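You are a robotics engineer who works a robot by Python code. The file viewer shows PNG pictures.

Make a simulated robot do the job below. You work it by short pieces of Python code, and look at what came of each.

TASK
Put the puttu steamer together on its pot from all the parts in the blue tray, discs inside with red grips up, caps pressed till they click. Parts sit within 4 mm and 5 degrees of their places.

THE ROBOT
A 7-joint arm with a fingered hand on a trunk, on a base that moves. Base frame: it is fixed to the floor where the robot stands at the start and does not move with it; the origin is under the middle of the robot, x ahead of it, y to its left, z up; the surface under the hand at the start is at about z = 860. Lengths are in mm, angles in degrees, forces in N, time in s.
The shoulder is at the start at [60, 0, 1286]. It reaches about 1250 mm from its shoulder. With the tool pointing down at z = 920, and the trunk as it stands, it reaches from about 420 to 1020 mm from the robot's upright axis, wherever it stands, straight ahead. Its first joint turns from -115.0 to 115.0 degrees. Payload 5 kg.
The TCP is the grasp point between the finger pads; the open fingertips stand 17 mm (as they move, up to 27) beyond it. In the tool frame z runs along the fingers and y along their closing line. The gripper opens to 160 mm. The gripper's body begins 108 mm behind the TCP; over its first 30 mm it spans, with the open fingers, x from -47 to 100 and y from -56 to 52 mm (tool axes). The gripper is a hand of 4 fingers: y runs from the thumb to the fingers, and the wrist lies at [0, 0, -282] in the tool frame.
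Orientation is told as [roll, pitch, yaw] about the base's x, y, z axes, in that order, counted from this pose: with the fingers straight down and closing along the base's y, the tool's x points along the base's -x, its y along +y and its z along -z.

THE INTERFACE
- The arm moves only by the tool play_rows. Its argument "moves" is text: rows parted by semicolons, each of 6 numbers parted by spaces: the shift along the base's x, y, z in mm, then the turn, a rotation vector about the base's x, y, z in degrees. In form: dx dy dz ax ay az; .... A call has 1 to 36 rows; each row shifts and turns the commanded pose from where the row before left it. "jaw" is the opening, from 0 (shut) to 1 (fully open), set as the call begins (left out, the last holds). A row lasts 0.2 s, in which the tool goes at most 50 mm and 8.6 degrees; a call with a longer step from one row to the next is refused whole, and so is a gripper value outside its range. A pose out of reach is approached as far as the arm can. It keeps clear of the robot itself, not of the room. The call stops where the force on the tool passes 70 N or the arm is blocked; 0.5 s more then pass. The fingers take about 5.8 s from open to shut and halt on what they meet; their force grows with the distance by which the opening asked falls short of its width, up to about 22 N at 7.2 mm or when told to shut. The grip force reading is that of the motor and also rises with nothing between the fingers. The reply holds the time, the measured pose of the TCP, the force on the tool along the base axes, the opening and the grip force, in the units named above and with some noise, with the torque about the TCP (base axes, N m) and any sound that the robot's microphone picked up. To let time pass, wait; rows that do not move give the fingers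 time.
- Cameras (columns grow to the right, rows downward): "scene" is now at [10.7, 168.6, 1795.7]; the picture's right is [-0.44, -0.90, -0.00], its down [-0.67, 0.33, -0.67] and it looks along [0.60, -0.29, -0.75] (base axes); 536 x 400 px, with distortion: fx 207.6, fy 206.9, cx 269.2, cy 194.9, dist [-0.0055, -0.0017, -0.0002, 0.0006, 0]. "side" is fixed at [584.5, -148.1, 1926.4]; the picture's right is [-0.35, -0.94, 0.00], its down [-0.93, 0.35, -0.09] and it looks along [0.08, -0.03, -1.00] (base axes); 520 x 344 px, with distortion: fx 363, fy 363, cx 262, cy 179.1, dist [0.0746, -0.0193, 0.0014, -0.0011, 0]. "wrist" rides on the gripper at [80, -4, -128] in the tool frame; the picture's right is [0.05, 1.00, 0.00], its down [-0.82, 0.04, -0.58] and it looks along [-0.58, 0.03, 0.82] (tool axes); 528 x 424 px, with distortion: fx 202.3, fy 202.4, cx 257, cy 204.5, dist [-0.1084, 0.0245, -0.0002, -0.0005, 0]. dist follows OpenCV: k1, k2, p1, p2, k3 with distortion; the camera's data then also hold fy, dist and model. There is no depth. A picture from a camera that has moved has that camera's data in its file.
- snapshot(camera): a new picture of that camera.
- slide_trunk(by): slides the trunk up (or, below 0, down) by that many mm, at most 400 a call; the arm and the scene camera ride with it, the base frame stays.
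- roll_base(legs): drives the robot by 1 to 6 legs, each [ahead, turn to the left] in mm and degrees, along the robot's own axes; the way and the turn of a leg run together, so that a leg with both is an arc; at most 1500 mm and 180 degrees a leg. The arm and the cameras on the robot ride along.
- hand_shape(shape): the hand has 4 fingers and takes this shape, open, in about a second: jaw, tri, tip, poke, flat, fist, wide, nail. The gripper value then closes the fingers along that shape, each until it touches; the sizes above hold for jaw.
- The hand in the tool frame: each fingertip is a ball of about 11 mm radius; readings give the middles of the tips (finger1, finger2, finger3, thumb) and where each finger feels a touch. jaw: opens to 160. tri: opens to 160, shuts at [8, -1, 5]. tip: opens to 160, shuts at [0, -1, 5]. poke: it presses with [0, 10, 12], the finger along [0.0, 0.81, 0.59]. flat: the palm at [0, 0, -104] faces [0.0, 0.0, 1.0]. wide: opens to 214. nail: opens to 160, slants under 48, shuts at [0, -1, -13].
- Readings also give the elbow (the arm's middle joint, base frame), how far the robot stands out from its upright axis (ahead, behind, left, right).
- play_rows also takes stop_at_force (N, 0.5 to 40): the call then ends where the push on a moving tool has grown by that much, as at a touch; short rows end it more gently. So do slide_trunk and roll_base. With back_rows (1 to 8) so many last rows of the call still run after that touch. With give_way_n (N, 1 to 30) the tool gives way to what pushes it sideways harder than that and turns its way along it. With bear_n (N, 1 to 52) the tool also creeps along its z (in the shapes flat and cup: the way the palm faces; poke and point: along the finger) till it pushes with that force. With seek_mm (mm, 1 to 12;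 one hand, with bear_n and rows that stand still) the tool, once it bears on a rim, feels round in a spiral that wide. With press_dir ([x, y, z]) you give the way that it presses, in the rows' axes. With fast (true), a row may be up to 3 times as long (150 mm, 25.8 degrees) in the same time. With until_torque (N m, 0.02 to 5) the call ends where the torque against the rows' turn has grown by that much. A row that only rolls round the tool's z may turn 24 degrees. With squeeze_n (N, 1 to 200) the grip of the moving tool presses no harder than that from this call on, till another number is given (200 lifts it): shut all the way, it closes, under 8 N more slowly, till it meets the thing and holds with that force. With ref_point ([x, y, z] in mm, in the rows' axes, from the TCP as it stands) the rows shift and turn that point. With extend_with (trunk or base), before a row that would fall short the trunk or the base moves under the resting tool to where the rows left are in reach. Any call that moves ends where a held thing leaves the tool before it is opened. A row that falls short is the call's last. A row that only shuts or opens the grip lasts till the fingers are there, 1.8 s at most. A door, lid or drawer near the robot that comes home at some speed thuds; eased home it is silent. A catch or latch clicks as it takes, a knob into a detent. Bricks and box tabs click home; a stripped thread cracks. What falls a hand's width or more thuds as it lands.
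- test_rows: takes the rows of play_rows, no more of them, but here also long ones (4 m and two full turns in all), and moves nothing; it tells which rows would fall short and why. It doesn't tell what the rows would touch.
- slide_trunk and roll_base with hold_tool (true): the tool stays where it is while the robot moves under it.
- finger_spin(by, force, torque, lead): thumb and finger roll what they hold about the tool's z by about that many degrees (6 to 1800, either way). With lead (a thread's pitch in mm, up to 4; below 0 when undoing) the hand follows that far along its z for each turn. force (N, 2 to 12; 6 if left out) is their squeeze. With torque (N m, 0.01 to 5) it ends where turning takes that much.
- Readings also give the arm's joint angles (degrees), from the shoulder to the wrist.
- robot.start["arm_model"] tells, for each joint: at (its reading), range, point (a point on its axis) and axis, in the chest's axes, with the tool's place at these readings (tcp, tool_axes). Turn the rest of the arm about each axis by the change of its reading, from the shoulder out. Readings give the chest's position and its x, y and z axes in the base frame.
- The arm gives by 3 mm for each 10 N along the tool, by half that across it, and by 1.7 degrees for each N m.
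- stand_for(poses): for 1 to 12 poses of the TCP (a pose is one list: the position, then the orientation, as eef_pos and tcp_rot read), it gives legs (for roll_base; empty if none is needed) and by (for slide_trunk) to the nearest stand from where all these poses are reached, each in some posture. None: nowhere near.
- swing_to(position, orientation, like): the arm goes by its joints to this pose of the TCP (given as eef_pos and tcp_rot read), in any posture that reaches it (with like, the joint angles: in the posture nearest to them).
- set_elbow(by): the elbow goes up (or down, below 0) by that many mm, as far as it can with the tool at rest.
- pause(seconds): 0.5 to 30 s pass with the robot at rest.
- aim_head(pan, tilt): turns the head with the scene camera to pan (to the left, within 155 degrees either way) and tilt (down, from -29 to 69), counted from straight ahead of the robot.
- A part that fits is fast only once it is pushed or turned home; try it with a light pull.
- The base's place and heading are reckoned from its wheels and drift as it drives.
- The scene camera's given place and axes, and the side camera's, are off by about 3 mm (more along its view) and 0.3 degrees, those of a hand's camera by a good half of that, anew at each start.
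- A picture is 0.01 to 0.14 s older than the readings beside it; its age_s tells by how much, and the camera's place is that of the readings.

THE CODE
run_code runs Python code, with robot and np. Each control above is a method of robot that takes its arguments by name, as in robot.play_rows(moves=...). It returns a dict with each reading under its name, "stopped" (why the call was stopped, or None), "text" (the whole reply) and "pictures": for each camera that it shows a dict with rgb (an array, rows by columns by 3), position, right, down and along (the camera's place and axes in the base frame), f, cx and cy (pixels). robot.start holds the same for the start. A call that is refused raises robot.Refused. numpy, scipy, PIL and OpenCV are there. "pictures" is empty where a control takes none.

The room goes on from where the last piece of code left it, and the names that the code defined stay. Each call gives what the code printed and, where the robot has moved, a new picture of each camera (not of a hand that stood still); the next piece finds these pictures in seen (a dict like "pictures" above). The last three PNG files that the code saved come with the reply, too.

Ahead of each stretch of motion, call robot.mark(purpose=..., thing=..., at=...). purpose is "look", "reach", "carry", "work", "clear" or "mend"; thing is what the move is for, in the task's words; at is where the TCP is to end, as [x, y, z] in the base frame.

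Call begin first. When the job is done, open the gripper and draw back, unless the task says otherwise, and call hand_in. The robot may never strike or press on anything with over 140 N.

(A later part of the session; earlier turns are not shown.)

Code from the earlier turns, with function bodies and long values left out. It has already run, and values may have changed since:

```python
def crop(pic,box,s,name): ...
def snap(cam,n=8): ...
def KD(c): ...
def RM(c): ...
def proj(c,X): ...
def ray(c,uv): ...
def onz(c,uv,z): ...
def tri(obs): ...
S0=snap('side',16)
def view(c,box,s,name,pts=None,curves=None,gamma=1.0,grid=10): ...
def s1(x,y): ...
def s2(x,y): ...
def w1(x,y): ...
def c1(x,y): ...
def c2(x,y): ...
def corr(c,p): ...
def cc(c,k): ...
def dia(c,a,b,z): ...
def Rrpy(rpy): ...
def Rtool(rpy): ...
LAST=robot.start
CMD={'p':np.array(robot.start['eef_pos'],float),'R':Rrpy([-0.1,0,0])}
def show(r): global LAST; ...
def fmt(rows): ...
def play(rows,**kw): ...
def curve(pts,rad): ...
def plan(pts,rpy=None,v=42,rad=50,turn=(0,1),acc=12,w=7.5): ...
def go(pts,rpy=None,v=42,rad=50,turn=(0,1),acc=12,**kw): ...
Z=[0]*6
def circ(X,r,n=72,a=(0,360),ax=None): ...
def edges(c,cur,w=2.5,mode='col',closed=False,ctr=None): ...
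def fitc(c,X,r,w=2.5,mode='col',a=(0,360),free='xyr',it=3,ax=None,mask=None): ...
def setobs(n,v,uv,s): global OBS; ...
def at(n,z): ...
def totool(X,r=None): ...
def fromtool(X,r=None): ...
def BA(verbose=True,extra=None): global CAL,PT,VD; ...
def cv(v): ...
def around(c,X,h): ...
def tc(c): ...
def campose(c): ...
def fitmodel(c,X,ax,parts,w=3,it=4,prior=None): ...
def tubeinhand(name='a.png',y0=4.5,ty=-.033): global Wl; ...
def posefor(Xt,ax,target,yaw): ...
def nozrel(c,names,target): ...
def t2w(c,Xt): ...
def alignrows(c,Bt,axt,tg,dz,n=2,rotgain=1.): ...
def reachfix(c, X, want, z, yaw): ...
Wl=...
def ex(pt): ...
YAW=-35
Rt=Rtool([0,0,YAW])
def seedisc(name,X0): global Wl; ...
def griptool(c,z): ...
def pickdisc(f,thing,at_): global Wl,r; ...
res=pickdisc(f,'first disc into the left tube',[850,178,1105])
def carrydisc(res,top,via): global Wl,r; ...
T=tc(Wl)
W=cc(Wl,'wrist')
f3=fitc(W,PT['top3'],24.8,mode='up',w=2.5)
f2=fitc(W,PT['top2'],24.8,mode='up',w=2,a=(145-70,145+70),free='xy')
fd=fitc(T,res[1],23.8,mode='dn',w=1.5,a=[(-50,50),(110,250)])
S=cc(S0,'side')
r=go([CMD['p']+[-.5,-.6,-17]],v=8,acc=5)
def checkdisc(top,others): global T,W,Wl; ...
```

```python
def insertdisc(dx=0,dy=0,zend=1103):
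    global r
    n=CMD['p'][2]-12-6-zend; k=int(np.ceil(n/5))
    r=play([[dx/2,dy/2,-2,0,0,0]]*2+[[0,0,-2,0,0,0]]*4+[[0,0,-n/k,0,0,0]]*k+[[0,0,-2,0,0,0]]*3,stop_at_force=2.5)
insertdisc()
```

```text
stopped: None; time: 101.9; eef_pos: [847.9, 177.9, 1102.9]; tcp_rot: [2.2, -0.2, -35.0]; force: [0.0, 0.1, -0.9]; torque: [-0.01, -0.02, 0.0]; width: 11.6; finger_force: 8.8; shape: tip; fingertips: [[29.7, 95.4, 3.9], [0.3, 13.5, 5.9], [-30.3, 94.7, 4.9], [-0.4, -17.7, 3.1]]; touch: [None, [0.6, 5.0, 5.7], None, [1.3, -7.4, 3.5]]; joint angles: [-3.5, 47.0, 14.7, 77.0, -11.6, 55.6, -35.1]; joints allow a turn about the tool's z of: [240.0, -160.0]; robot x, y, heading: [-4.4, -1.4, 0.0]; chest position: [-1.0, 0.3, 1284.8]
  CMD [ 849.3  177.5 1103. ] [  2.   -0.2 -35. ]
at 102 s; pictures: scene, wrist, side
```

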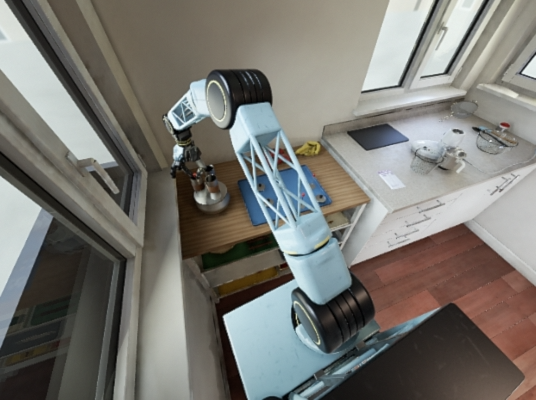

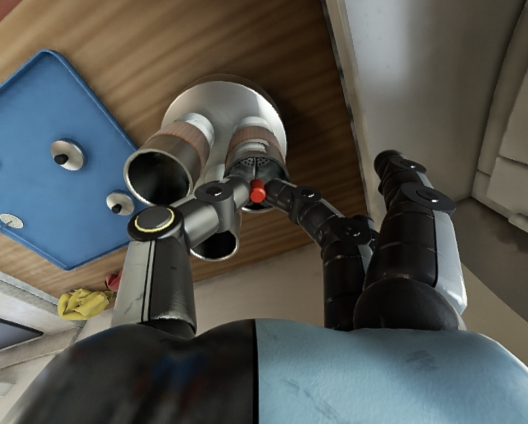

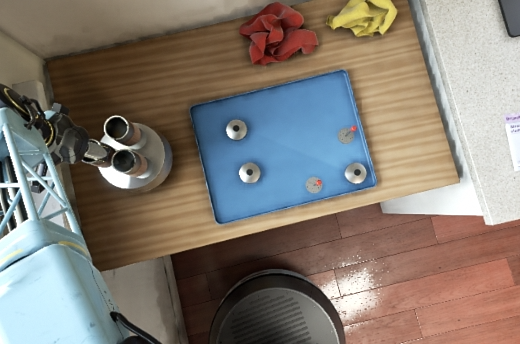

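```python
robot.mark(purpose='clear',thing='first disc',at=[849,178,1140])
r=play([Z],jaw=0.12)
def afterdisc(top):
    global Wl
    Wl=snap('wrist',6);W=cc(Wl,'wrist')
    view(W,(210,135,305,230),10,'a.png',curves=[circ(PT[top],24.8),circ(at(top,1084),6,24)],gamma=.7)
afterdisc('top2')
```

```text
stopped: None; time: 103.3; eef_pos: [848.7, 178.6, 1103.2]; tcp_rot: [2.2, -0.4, -35.0]; force: [0.9, 1.1, 1.4]; mean force: [0.21, 0.34, 0.16]; torque: [0.0, 0.01, -0.02]; width: 19.0; finger_force: 0.0; shape: tip; fingertips: [[29.7, 95.4, 3.9], [0.3, 16.5, 6.1], [-30.3, 94.7, 4.9], [-0.1, -22.3, 3.3]]; touch: [None, [2.9, 21.8, 14.4], None, [-2.9, -28.0, 14.6]]; joint angles: [-3.5, 47.0, 14.7, 77.0, -11.6, 55.6, -35.1]; joints allow a turn about the tool's z of: [240.0, -160.0]; robot x, y, heading: [-4.4, -1.4, 0.0]; chest position: [-1.1, 0.3, 1284.8]
  CMD [ 849.3  177.5 1103. ] [  2.   -0.2 -35. ]
at 103 s; pictures: scene, wrist, side, a.png
```

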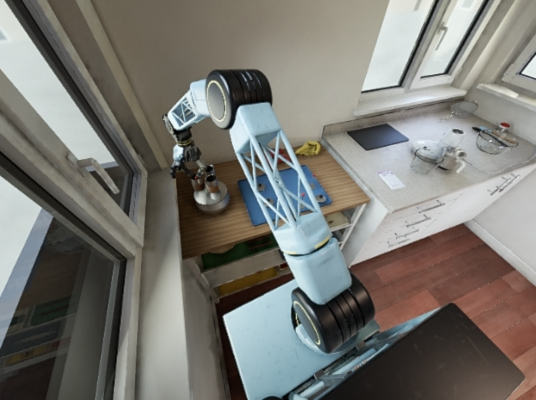

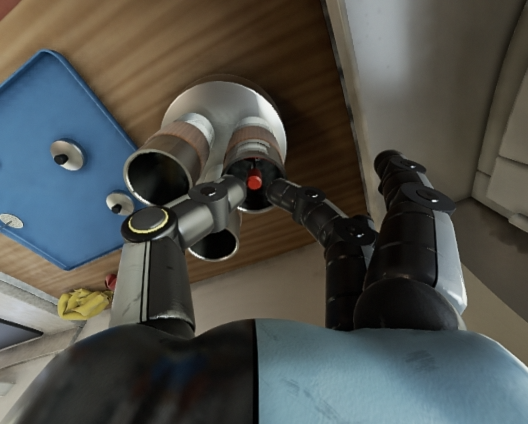

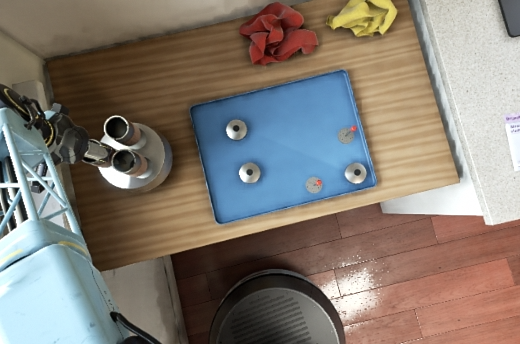

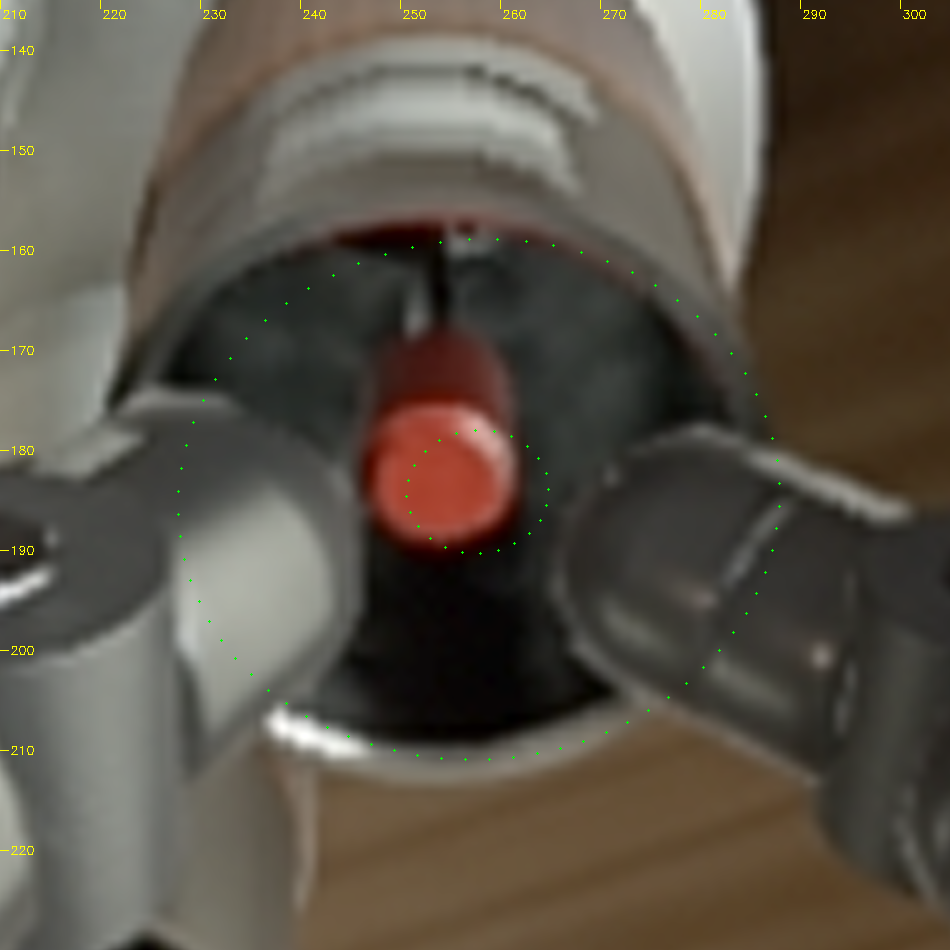

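```python
def leaveto(g,zend,yaw,jaw,zmid=1090,ztop=1165):
    global r
    r=go([[CMD['p'][0],CMD['p'][1],ztop],[g[0],g[1],zmid],[g[0],g[1],zend]],yaw,v=44,rad=[35,70],acc=11,jaw=jaw,turn=(.1,.85))
    if r['stopped'] and 'left the tool' in r['stopped']:
        r=go([[CMD['p'][0],CMD['p'][1],ztop],[g[0],g[1],zmid],[g[0],g[1],zend]],yaw,v=44,rad=[35,70],acc=11,jaw=jaw,turn=(.1,.85))
robot.mark(purpose='reach',thing='red grip of the second disc',at=[602,-313,966])
leaveto(PT['gripB']+.7*Rt[:,1],995,YAW,.2)
f=seedisc('a.png',PT['discB'])
S9=snap('side',6);S=cc(S9,'side')
for n in ('top1','top2','top3'): print(fitc(S,PT[n],24.4,w=2,mode='up'),PT[n].round(1))
view(S,around(S,at('pot',1050),50),9,'b.png',pts=[at(n,1084) for n in('top1','top2','top3')])
```

```text
stopped: None; time: 107.6; eef_pos: [600.7, -311.5, 995.3]; tcp_rot: [0.2, 0.0, -35.0]; force: [-0.6, 0.2, 0.1]; torque: [0.02, 0.01, 0.0]; width: 32.2; finger_force: 0.0; shape: tip; fingertips: [[29.7, 125.3, -15.2], [0.5, 27.3, 7.7], [-29.9, 122.5, -13.1], [0.2, -28.9, 3.9]]; joint angles: [38.0, 39.3, 10.2, 109.8, -11.9, 31.8, -75.0]; joints allow a turn about the tool's z of: [310.0, -140.0]; robot x, y, heading: [-4.4, -1.4, 0.0]; chest position: [-1.1, 0.0, 1284.8]
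  CMD [ 602.1 -312.5  995. ] [  0.   0. -35.]
(array([ 600.82, -312.77,  867.37]), 23.73, 0.13, 120) [ 601.8 -313.1  867.4] (array([ 600.1, -311. ,  994.1]), array([ 1.700e-01,  1.000e-02, -3.493e+01]))
(array([ 882.21,  104.39, 1088.53]), 24.45, 0.23, 120) [ 882.   104.3 1088.5]
(array([ 850.42,  177.46, 1088.62]), 24.36, 0.22, 120) [ 850.5  177.6 1088.6]
(array([ 803.1 ,  113.92, 1088.21]), 24.72, 0.23, 120) [ 802.7  113.9 1088.2]
at 108 s; pictures: scene, wrist, side, a.png, b.png
```

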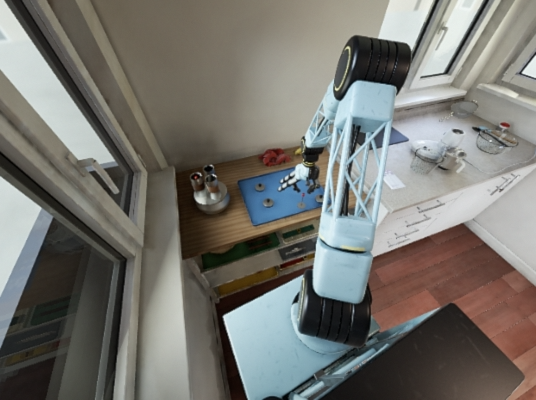

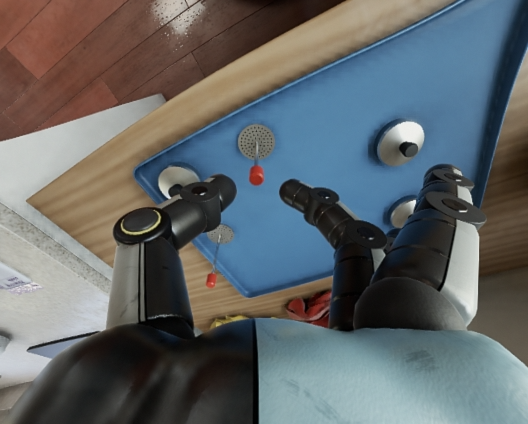

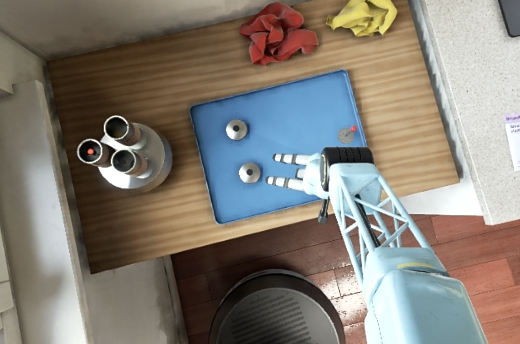

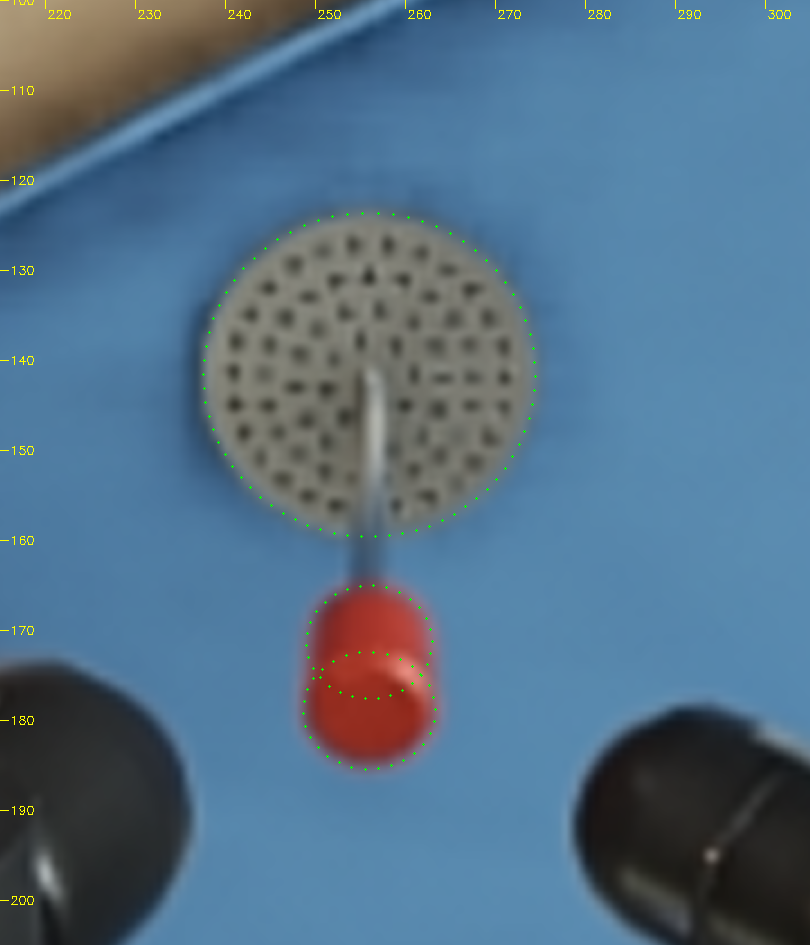

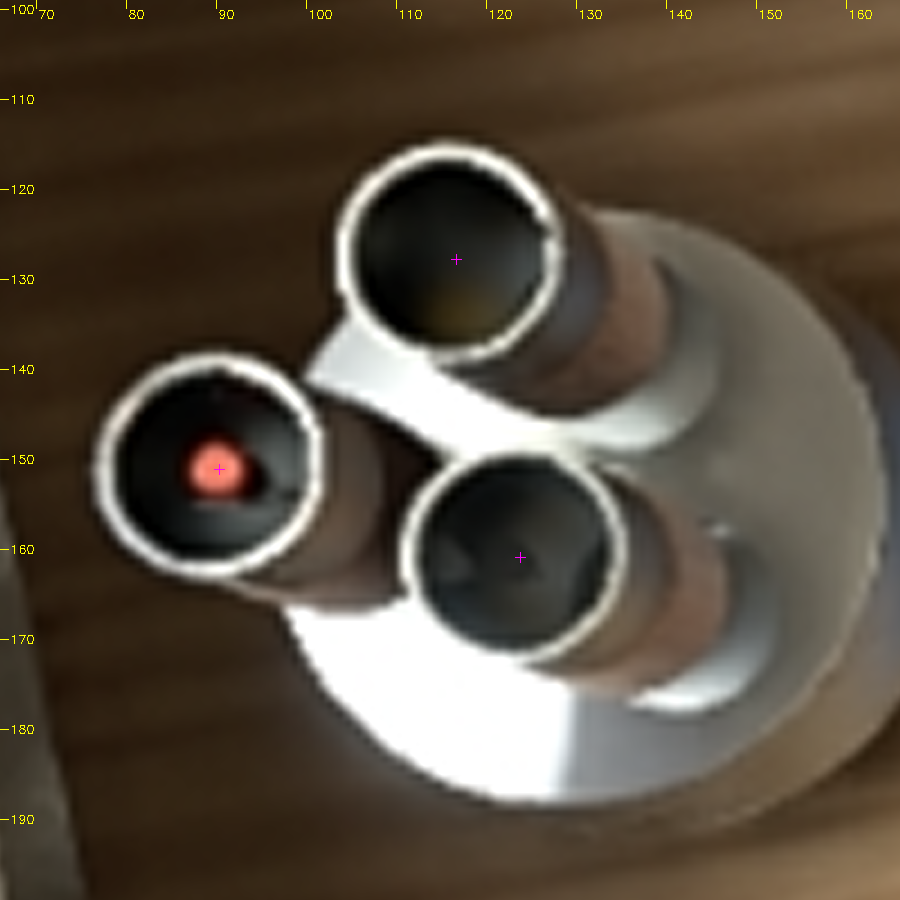

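```python
res=pickdisc(f,'second disc into the far tube',[882,104,1104])
if res is not None and LAST['width']>8:
    carrydisc(res,'top1',lambda p:([[CMD['p'][0],CMD['p'][1],1130],[p[0]-75,p[1]-112,1238],[p[0],p[1],1236]],[110,120,40]))
    T=tc(Wl);W=cc(Wl,'wrist')
    for n in ('top2','top3'):
        f3=fitc(W,PT[n],24.8,mode='up',w=2.5);print(n,f3,'-> target',(PT['top1']+f3[0]-PT[n]).round(2))
    f2=fitc(W,PT['top1'],24.8,mode='up',w=2,a=(145-70,145+70),free='xy');print(f2)
    fd=fitc(T,res[1],23.8,mode='dn',w=1.5,a=[(-50,50),(110,250)]);print(fd,t2w(Wl,fd[0]),t2w(Wl,res[1]),t2w(Wl,res[0]))
```

```text
[ 603.26243825 -313.6979034   966.3       ]
stopped: None; time: 108.9; eef_pos: [603.1, -314.0, 966.1]; tcp_rot: [0.1, 0.0, -34.9]; force: [-0.3, -0.1, 0.6]; torque: [0.0, 0.03, 0.0]; width: 32.2; finger_force: 0.1; shape: tip; fingertips: [[29.7, 125.3, -15.2], [0.5, 27.3, 7.7], [-29.9, 122.5, -13.1], [0.2, -28.9, 3.9]]; joint angles: [37.6, 42.2, 9.5, 109.1, -12.6, 29.6, -74.6]; joints allow a turn about the tool's z of: [310.0, -140.0]; robot x, y, heading: [-4.4, -1.4, 0.0]; chest position: [-1.0, -0.1, 1284.8]
  CMD [ 603.3 -313.7  966.3] [  0.   0. -35.]
grip (array([ 1.22, -0.5 ,  6.7 ]), 263) disc (array([ 1.31, -0.55, 99.  ]), 23.74, 0.11, 119)
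stopped: None; time: 110.6; eef_pos: [603.0, -313.8, 966.2]; tcp_rot: [0.2, -0.1, -34.9]; force: [0.1, -0.4, 0.8]; mean force: [0.05, 0.13, 0.1]; torque: [0.02, 0.02, -0.02]; width: 8.1; finger_force: 8.8; shape: tip; fingertips: [[30.3, 113.2, -5.1], [0.1, 13.1, 6.0], [-29.4, 109.0, -2.1], [-0.8, -18.1, 4.0]]; touch: [None, [2.3, 4.9, 6.3], None, [1.4, -8.1, 4.1]]; joint angles: [37.6, 42.2, 9.5, 109.2, -12.6, 29.5, -74.6]; joints allow a turn about the tool's z of: [310.0, -140.0]; robot x, y, heading: [-4.4, -1.4, 0.0]; chest position: [-1.1, 0.0, 1284.8]
  CMD [ 603.3 -313.7  966.3] [  0.   0. -35.]
stopped: None; time: 112.1; eef_pos: [602.2, -313.4, 1011.4]; tcp_rot: [0.2, -0.1, -34.9]; force: [-0.1, -0.3, -0.2]; torque: [-0.02, -0.01, 0.03]; width: 7.9; finger_force: 8.7; shape: tip; fingertips: [[30.0, 94.9, 3.4], [0.0, 12.8, 7.3], [-30.4, 104.2, 0.8], [-0.8, -18.1, 4.0]]; touch: [None, [2.2, 6.1, 5.8], None, [2.2, -9.0, 3.5]]; joint angles: [38.6, 38.1, 10.8, 109.4, -11.7, 33.5, -75.3]; joints allow a turn about the tool's z of: [310.0, -140.0]; robot x, y, heading: [-4.4, -1.4, 0.0]; chest position: [-1.1, 0.1, 1284.8]
  CMD [ 603.3 -313.7 1011.3] [  0.   0. -35.]
grip (array([ 1.04, -0.42,  6.7 ]), 313) disc (array([ 1.18, -5.95, 99.  ]), 23.82, 0.13, 119)
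at 112 s; pictures: scene, wrist, side, a.png
```

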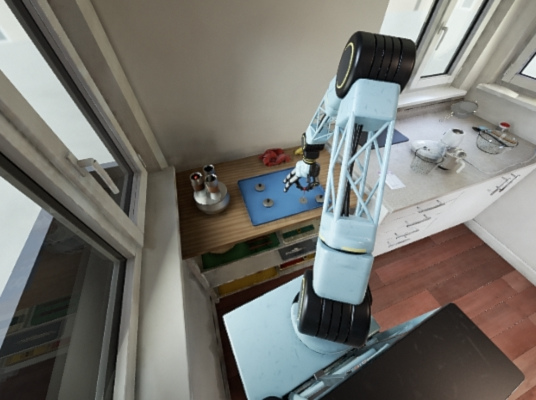

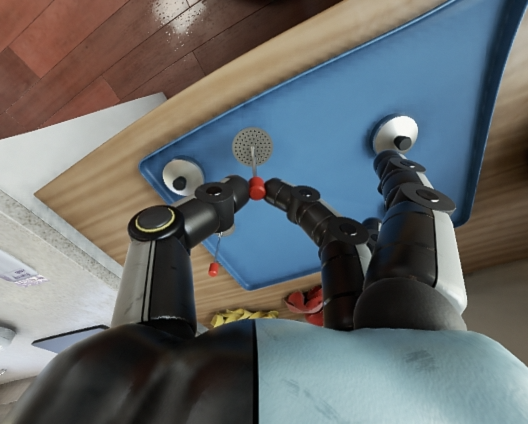

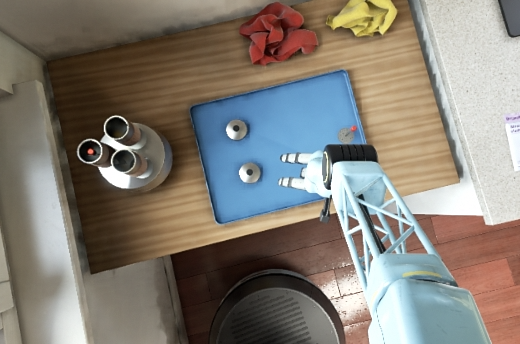

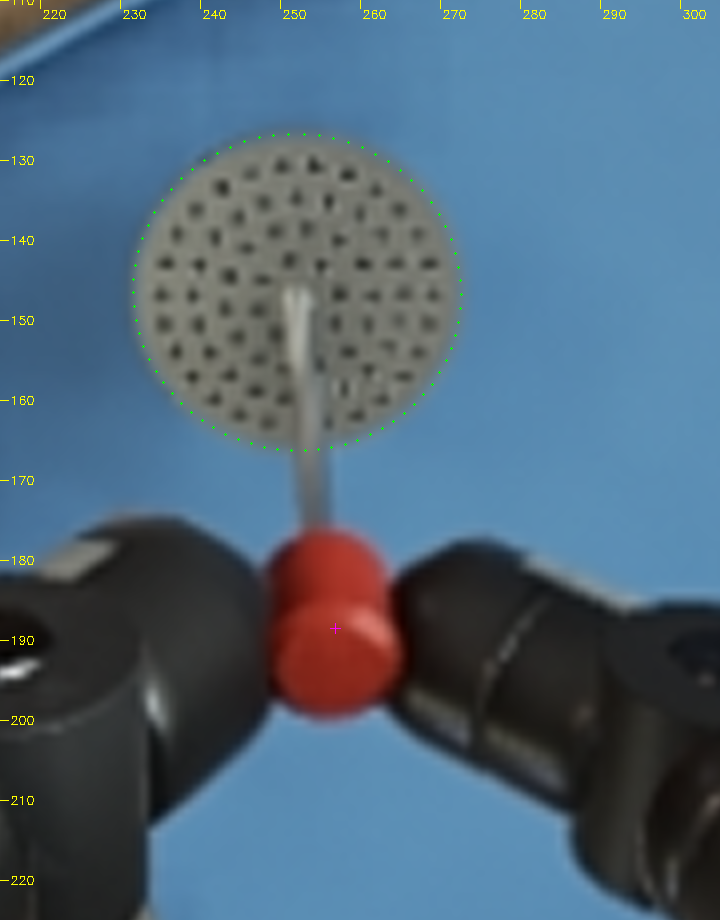

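```python
res=(np.array([1.0,-.9,6.7]),res[1])
carrydisc(res,'top1',lambda p:([[CMD['p'][0],CMD['p'][1],1130],[p[0]-75,p[1]-112,1238],[p[0],p[1],1236]],[110,120,40]))
def look1(top,others):
    global T,W,fd,f2
    T=tc(Wl);W=cc(Wl,'wrist')
    for n in others:
        f3=fitc(W,PT[n],24.8,mode='up',w=2.5);print(n,f3,'-> target',(PT[top]+f3[0]-PT[n]).round(2))
    f2=fitc(W,PT[top],24.8,mode='up',w=2,a=(YAW+180-70,YAW+180+70),free='xy');print(f2)
    fd=fitc(T,res[1],23.8,mode='dn',w=1.5,a=[(-50,50),(110,250)]);print(fd,t2w(Wl,fd[0]),t2w(Wl,res[1]),t2w(Wl,res[0]))
look1('top1',['top2','top3'])
```

```text
[ 883.12457435  104.17061487 1211.7057532 ] [  3.13169542  -0.11156907 -35.00304985]
stopped: None; time: 117.0; eef_pos: [881.4, 104.4, 1212.1]; tcp_rot: [3.3, -0.1, -35.0]; force: [0.0, -0.2, -0.3]; torque: [-0.01, 0.0, 0.0]; width: 7.9; finger_force: 8.9; shape: tip; fingertips: [[30.0, 94.9, 3.4], [0.0, 12.8, 7.3], [-30.4, 104.2, 0.8], [-0.8, -18.1, 4.0]]; touch: [None, [1.5, 4.2, 6.3], None, [2.4, -8.0, 3.7]]; joint angles: [3.0, 44.0, 17.0, 68.4, -10.3, 66.7, -41.8]; joints allow a turn about the tool's z of: [240.0, -150.0]; robot x, y, heading: [-4.4, -1.4, 0.0]; chest position: [-1.0, 0.2, 1284.8]
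  CMD [ 883.1  104.2 1211.7] [  3.1  -0.1 -35. ]
top2 (array([ 848.57,  176.75, 1088.62]), 24.6, 0.2, 114) -> target [ 880.09  103.46 1088.53]
top3 (array([ 801.09,  112.76, 1088.21]), 24.64, 0.11, 114) -> target [ 880.43  103.2  1088.53]
(array([ 879.59,  103.56, 1088.53]), 24.8, 0.22, 43)
(array([ 1.4 , -6.62, 99.  ]), 24.03, 0.24, 77) [ 879.77617654  104.03613954 1112.52027127] [ 880.34138559  104.45604844 1112.55919741] [ 880.21318088  104.21150848 1204.99700712]
at 117 s; pictures: scene, wrist, side, a.png
```

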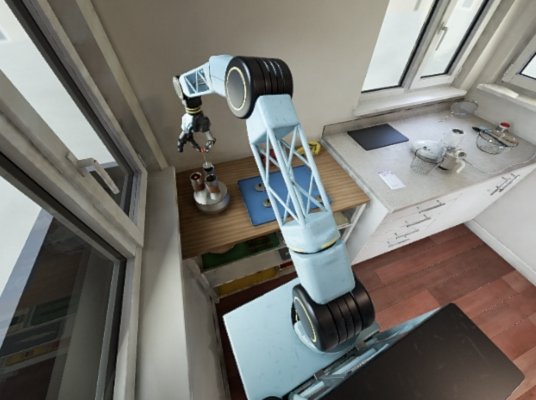

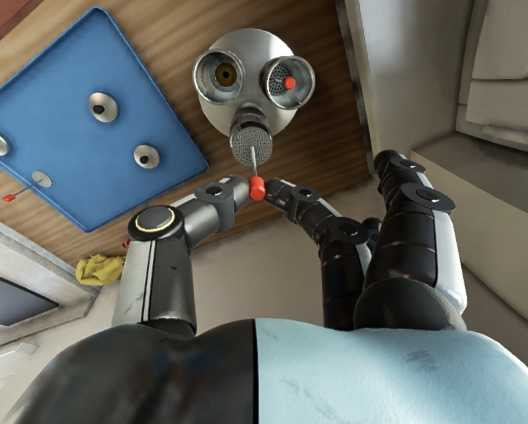

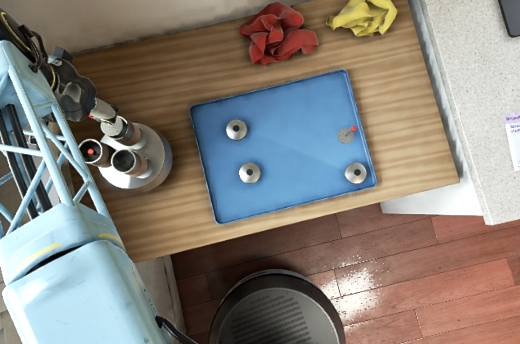

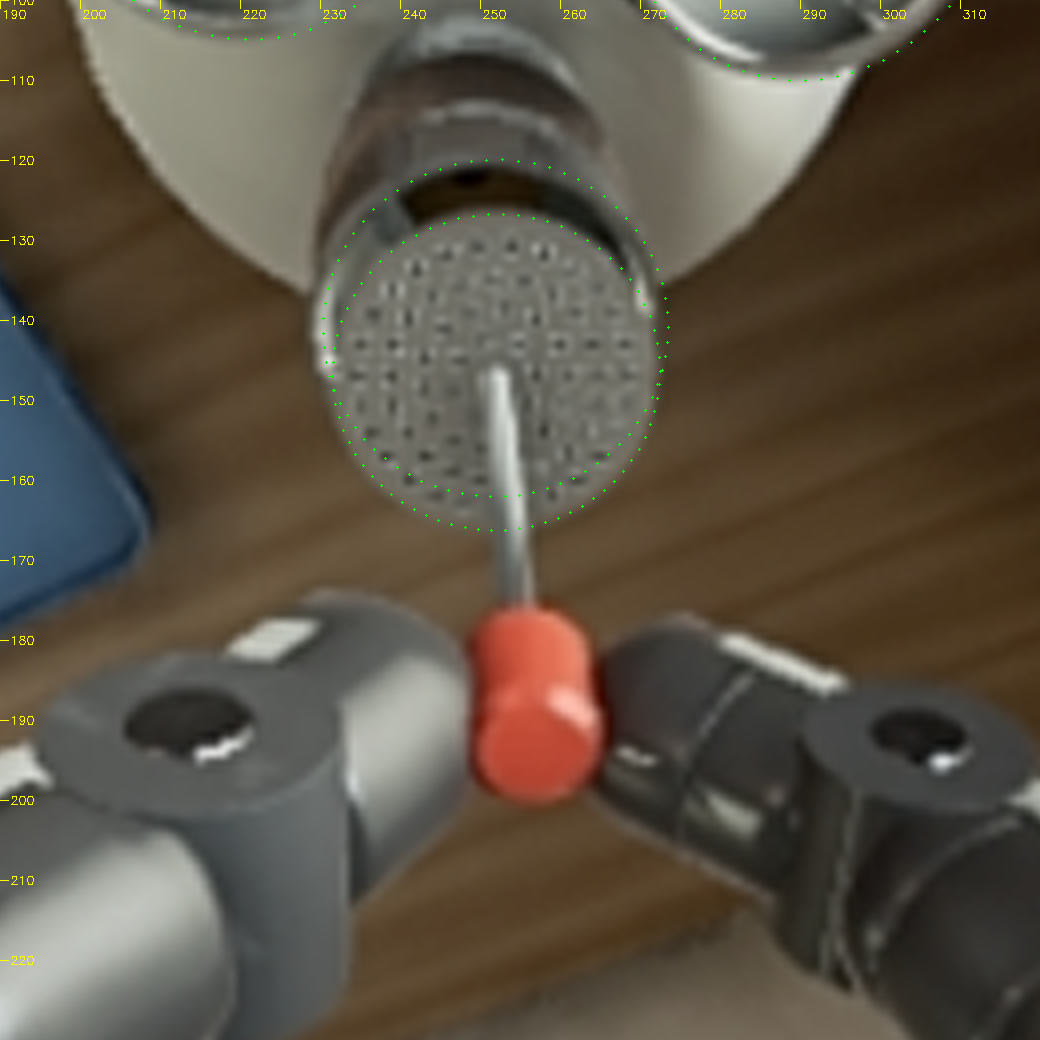

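```python
def insertdisc2(dx,dy,zend=1104.5):
    global r
    n=CMD['p'][2]-16-12-5-zend; k=int(np.ceil(n/5))
    r=play([[dx/4,dy/4,-4,0,0,0]]*4+[[0,0,-2,0,0,0]]*6+[[0,0,-n/k,0,0,0]]*k+[[0,0,-2.5,0,0,0]]*2,stop_at_force=2.5)
insertdisc2(0,-.8)
Wl=snap('wrist',4);print(griptool(Wl,6.7))
if not r['stopped'] and np.linalg.norm(griptool(Wl,6.7)[0]-res[0])<2:
    robot.mark(purpose='clear',thing='second disc',at=[882,104,1140])
    r=play([Z],jaw=0.12);afterdisc('top1')
```

```text
stopped: None; time: 122.8; eef_pos: [882.1, 103.5, 1105.6]; tcp_rot: [3.3, -0.1, -35.0]; force: [0.0, 0.9, -0.4]; torque: [0.01, 0.0, 0.02]; width: 7.9; finger_force: 8.9; shape: tip; fingertips: [[30.0, 94.9, 3.4], [0.0, 12.8, 7.3], [-30.0, 95.4, 3.9], [-0.8, -18.1, 4.0]]; touch: [None, [2.3, 5.2, 6.2], None, [1.9, -9.2, 3.9]]; joint angles: [2.7, 49.0, 15.8, 73.1, -11.3, 57.2, -41.3]; joints allow a turn about the tool's z of: [250.0, -150.0]; robot x, y, heading: [-4.4, -1.4, 0.0]; chest position: [-0.9, 0.1, 1284.8]
  CMD [ 883.1  103.4 1104.5] [  3.1  -0.1 -35. ]
(array([ 0.56, -0.68,  6.7 ]), 351)
stopped: None; time: 124.1; eef_pos: [882.3, 103.8, 1105.9]; tcp_rot: [3.4, -0.1, -35.0]; force: [0.1, 0.0, 1.2]; mean force: [-0.07, 0.26, 0.03]; torque: [0.02, -0.01, -0.02]; width: 20.4; finger_force: 0.0; shape: tip; fingertips: [[30.0, 94.9, 3.4], [-0.5, 18.1, 6.5], [-30.0, 95.4, 3.9], [0.7, -23.7, 2.7]]; touch: [None, [-6.0, 20.3, 17.1], None, [-8.0, -27.9, 15.5]]; joint angles: [2.7, 49.0, 15.8, 73.0, -11.3, 57.2, -41.3]; joints allow a turn about the tool's z of: [250.0, -150.0]; robot x, y, heading: [-4.4, -1.4, 0.0]; chest position: [-1.1, 0.3, 1284.8]
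  CMD [ 883.1  103.4 1104.5] [  3.1  -0.1 -35. ]
at 124 s; pictures: scene, wrist, side, a.png
```

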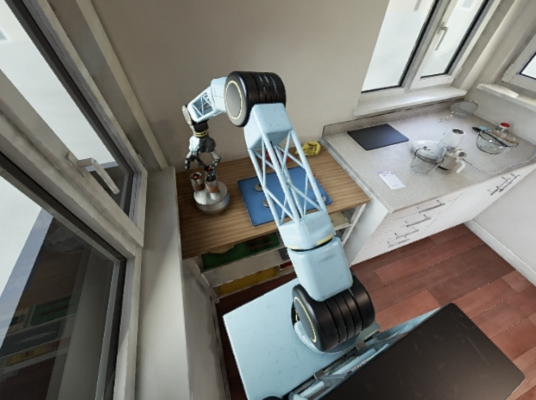

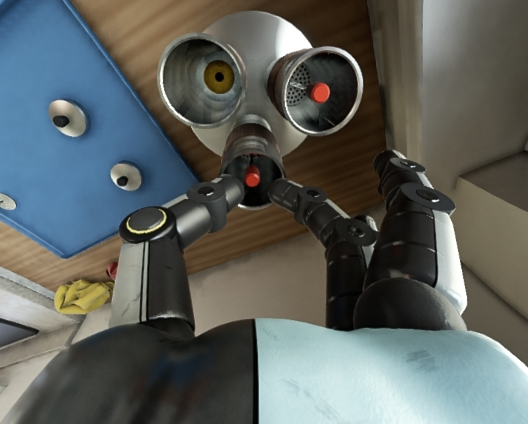

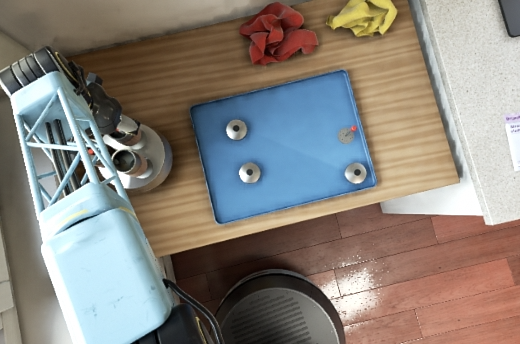

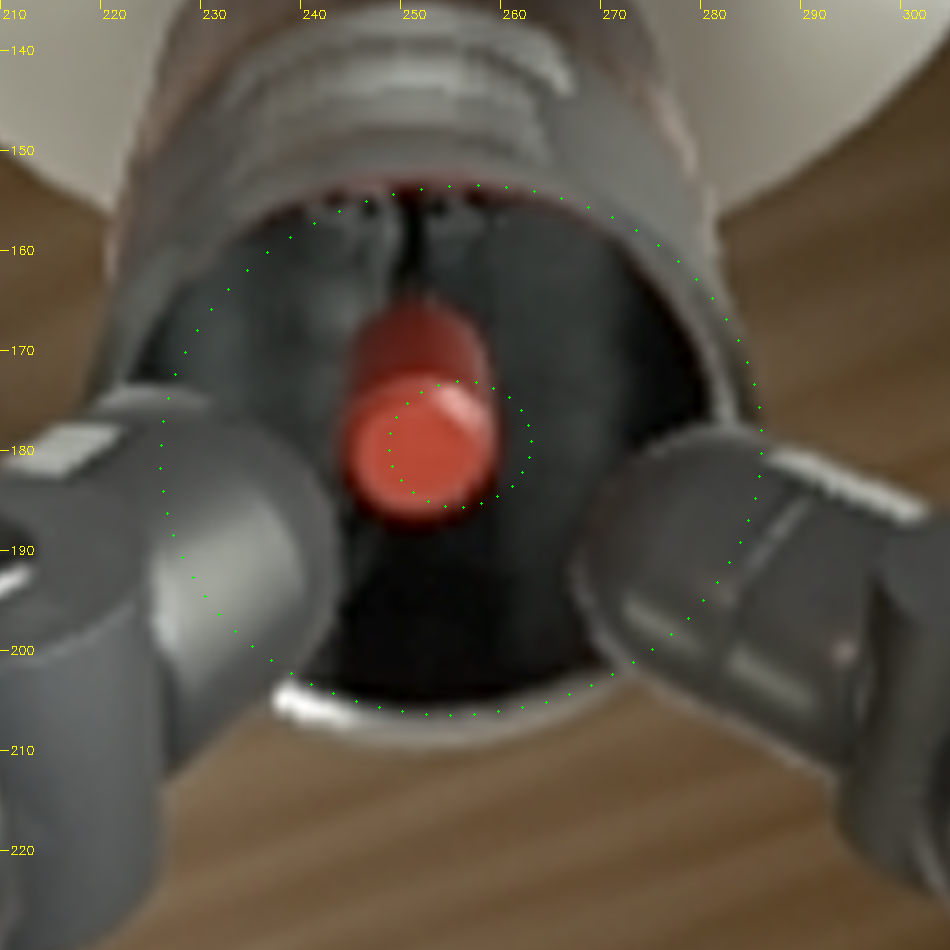

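```python
YAW=8;Rt=Rtool([0,0,YAW])
robot.mark(purpose='reach',thing='red grip of the third disc',at=[705,-453,966])
leaveto(PT['gripA']+.7*Rt[:,1],995,YAW,.2)
f=seedisc('a.png',PT['discA'])
def sidecheck():
    global S9,S
    S9=snap('side',6);S=cc(S9,'side')
    for n in ('top1','top2','top3'): print(fitc(S,PT[n],24.4,w=2,mode='up'),PT[n].round(1))
    view(S,around(S,at('pot',1050),50),9,'b.png',pts=[at(n,1084) for n in('top1','top2','top3')])
sidecheck()
```

```text
stopped: None; time: 128.5; eef_pos: [703.8, -451.3, 994.9]; tcp_rot: [0.4, 0.0, 8.2]; force: [0.3, 1.0, 0.1]; torque: [-0.01, -0.01, 0.02]; width: 32.0; finger_force: 0.0; shape: tip; fingertips: [[29.7, 123.4, -12.4], [0.0, 26.9, 6.8], [-29.4, 124.9, -14.8], [-0.2, -28.9, 3.8]]; joint angles: [48.5, 54.2, 21.9, 80.7, -23.1, 49.7, -117.9]; joints allow a turn about the tool's z of: [340.0, -70.0]; robot x, y, heading: [-4.4, -1.4, 0.0]; chest position: [-1.1, -0.1, 1284.9]
  CMD [ 705.1 -452.1  995. ] [0. 0. 8.]
(array([ 703.33, -452.42,  867.42]), 23.69, 0.13, 117) [ 705.2 -452.9  867.4] (array([ 703.6, -451.9,  995. ]), array([0.25, 0.1 , 8.03]))
(array([ 881.89,  104.26, 1088.53]), 24.48, 0.23, 120) [ 882.   104.3 1088.5]
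(array([ 850.43,  177.45, 1088.62]), 24.36, 0.22, 120) [ 850.5  177.6 1088.6]
(array([ 803.09,  113.92, 1088.21]), 24.71, 0.23, 120) [ 802.7  113.9 1088.2]
at 129 s; pictures: scene, wrist, side, a.png, b.png
```

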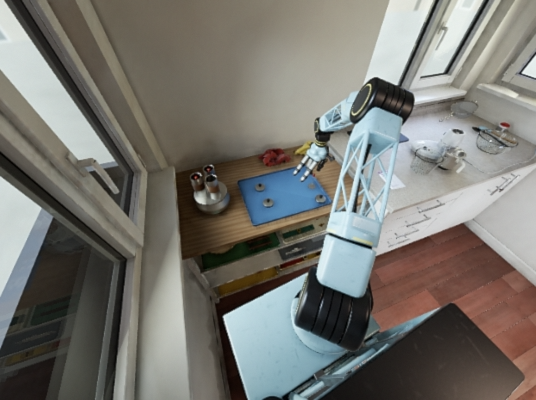

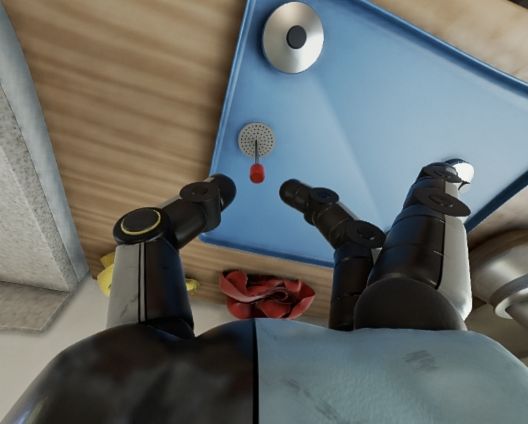

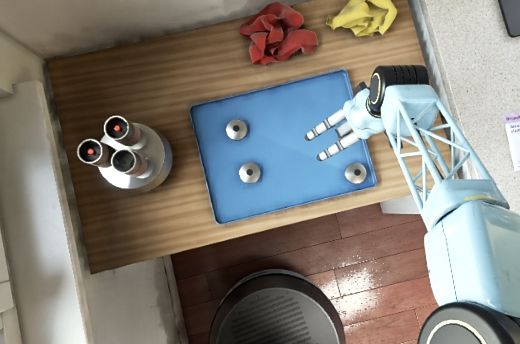

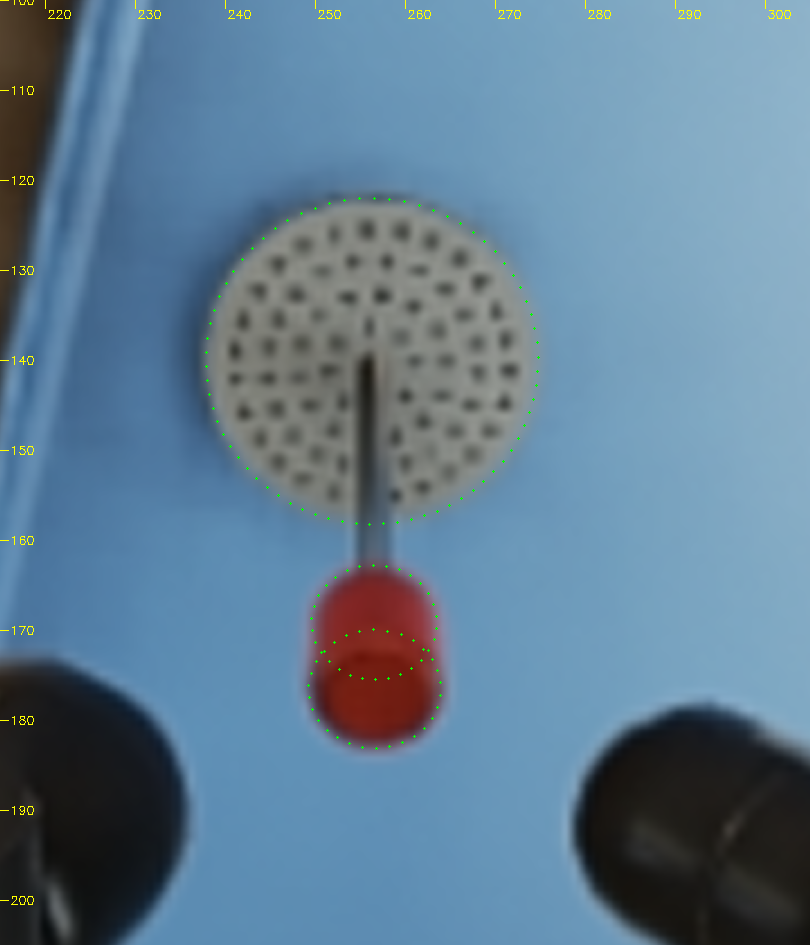

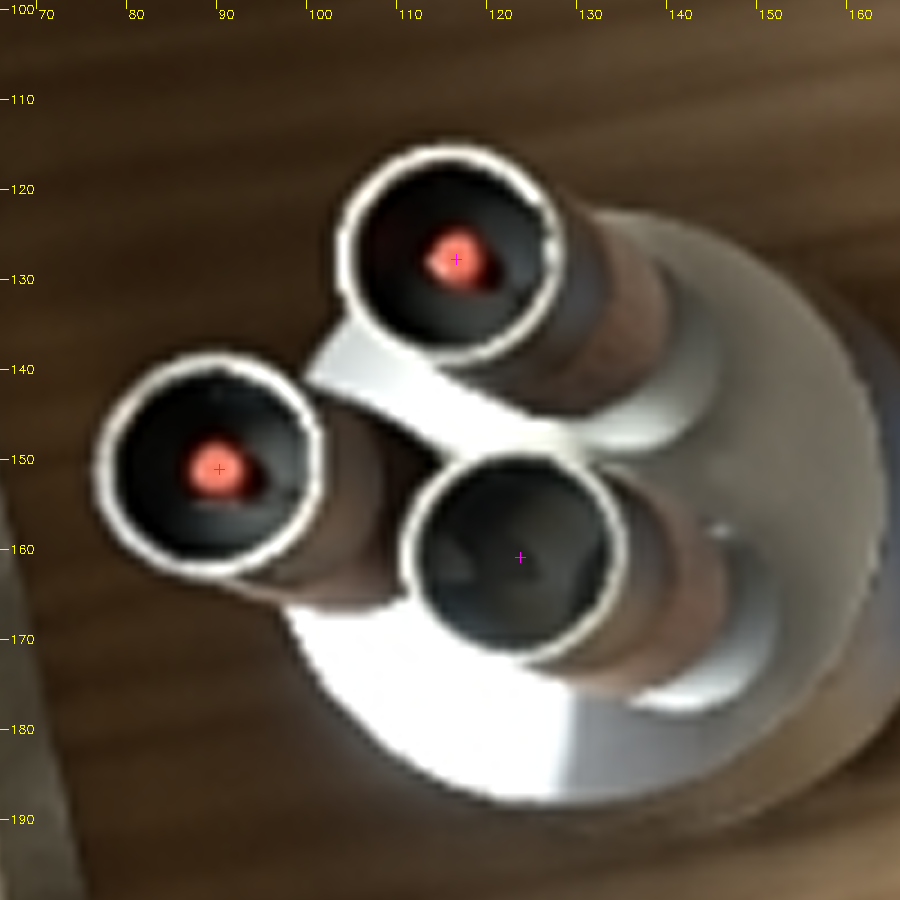

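```python
WcapA=Wl
res=pickdisc(f,'third disc into the near tube',[803,114,1106])
if res is not None and LAST['width']>6 and LAST['finger_force']>5:
    carrydisc(res,'top3',lambda p:([[CMD['p'][0],CMD['p'][1],1110],[p[0]-25,p[1]-145,1238],[p[0],p[1],1236]],[95,130,40]))
    look1('top3',['top1','top2'])
```

```text
[ 704.75757074 -451.92056994  966.3       ]
stopped: None; time: 129.7; eef_pos: [705.0, -450.9, 967.6]; tcp_rot: [0.4, 0.0, 8.2]; force: [-0.1, 0.2, -0.2]; torque: [0.01, 0.0, 0.0]; width: 32.0; finger_force: 0.1; shape: tip; fingertips: [[29.7, 123.4, -12.4], [0.0, 26.9, 6.8], [-29.4, 124.9, -14.8], [-0.2, -28.9, 3.8]]; joint angles: [48.1, 56.2, 21.2, 80.5, -23.6, 47.8, -117.5]; joints allow a turn about the tool's z of: [340.0, -70.0]; robot x, y, heading: [-4.4, -1.4, 0.0]; chest position: [-1.0, -0.1, 1284.9]
  CMD [ 704.8 -451.9  966.3] [0. 0. 8.]
grip (array([ 0.92, -1.28,  6.7 ]), 253) disc (array([ 0.57, -1.9 , 99.  ]), 23.55, 0.11, 117)
stopped: None; time: 131.5; eef_pos: [704.8, -451.1, 967.6]; tcp_rot: [0.4, 0.0, 8.1]; force: [0.1, 0.1, 0.0]; mean force: [0.03, -0.01, 0.25]; torque: [-0.02, 0.0, 0.03]; width: 9.1; finger_force: 9.5; shape: tip; fingertips: [[30.0, 110.1, -2.6], [-0.4, 13.2, 7.0], [-30.8, 109.2, -3.2], [0.5, -17.9, 4.0]]; touch: [None, [0.8, 4.8, 6.6], None, [-0.8, -6.8, 3.8]]; joint angles: [48.1, 56.2, 21.2, 80.6, -23.7, 47.8, -117.5]; joints allow a turn about the tool's z of: [340.0, -70.0]; robot x, y, heading: [-4.4, -1.4, 0.0]; chest position: [-1.0, -0.1, 1284.9]
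  CMD [ 704.8 -451.9  966.3] [0. 0. 8.]
stopped: None; time: 132.8; eef_pos: [703.4, -451.7, 1013.7]; tcp_rot: [0.4, 0.0, 8.1]; force: [-0.5, -1.0, -0.3]; torque: [0.0, 0.0, 0.01]; width: 9.0; finger_force: 9.4; shape: tip; fingertips: [[29.4, 95.5, 4.4], [-0.4, 13.2, 7.0], [-30.0, 102.8, 2.8], [0.5, -17.9, 4.0]]; touch: [None, [2.1, 5.2, 5.9], None, [-1.1, -7.1, 3.9]]; joint angles: [48.7, 52.9, 22.2, 80.9, -22.6, 50.8, -118.1]; joints allow a turn about the tool's z of: [340.0, -70.0]; robot x, y, heading: [-4.4, -1.4, 0.0]; chest position: [-1.0, -0.1, 1284.9]
  CMD [ 704.8 -451.9 1011.3] [0. 0. 8.]
grip (array([-0.44, -0.37,  6.7 ]), 290) disc (array([-0.11, -4.2 , 99.  ]), 23.69, 0.12, 120)
[ 802.202441    113.88848285 1211.29690375] [ 2.37613236 -0.20467248  7.99575537]
stopped: None; time: 138.0; eef_pos: [801.3, 114.7, 1212.1]; tcp_rot: [2.4, -0.3, 7.9]; force: [0.2, -0.3, 0.1]; torque: [0.01, -0.02, 0.03]; width: 9.0; finger_force: 8.8; shape: tip; fingertips: [[29.4, 95.5, 4.4], [-0.4, 13.2, 7.0], [-30.0, 102.8, 2.8], [0.5, -17.9, 4.0]]; touch: [None, [1.4, 4.5, 5.7], None, [-1.0, -7.0, 3.2]]; joint angles: [11.7, 38.1, 30.5, 82.9, -17.7, 63.5, -76.9]; joints allow a turn about the tool's z of: [300.0, -120.0]; robot x, y, heading: [-4.4, -1.4, 0.0]; chest position: [-1.1, 0.2, 1284.6]
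  CMD [ 802.2  113.9 1211.3] [ 2.4 -0.2  8. ]
top1 (array([ 879.94,  105.08, 1088.53]), 23.87, 0.56, 58) -> target [ 800.6   114.64 1088.21]
top2 (array([ 849.11,  176.82, 1088.62]), 24.92, 0.14, 79) -> target [ 801.29  113.09 1088.21]
(array([ 801.36,  113.81, 1088.21]), 24.8, 0.15, 35)
(array([ 5.00e-02, -4.57e+00,  9.90e+01]), 23.95, 0.14, 65) [ 802.7766422   113.39218519 1112.83361262] [ 802.88363866  113.78048144 1112.85027947] [ 802.68565094  113.65533153 1205.23000094]
at 138 s; pictures: scene, wrist, side, a.png
```

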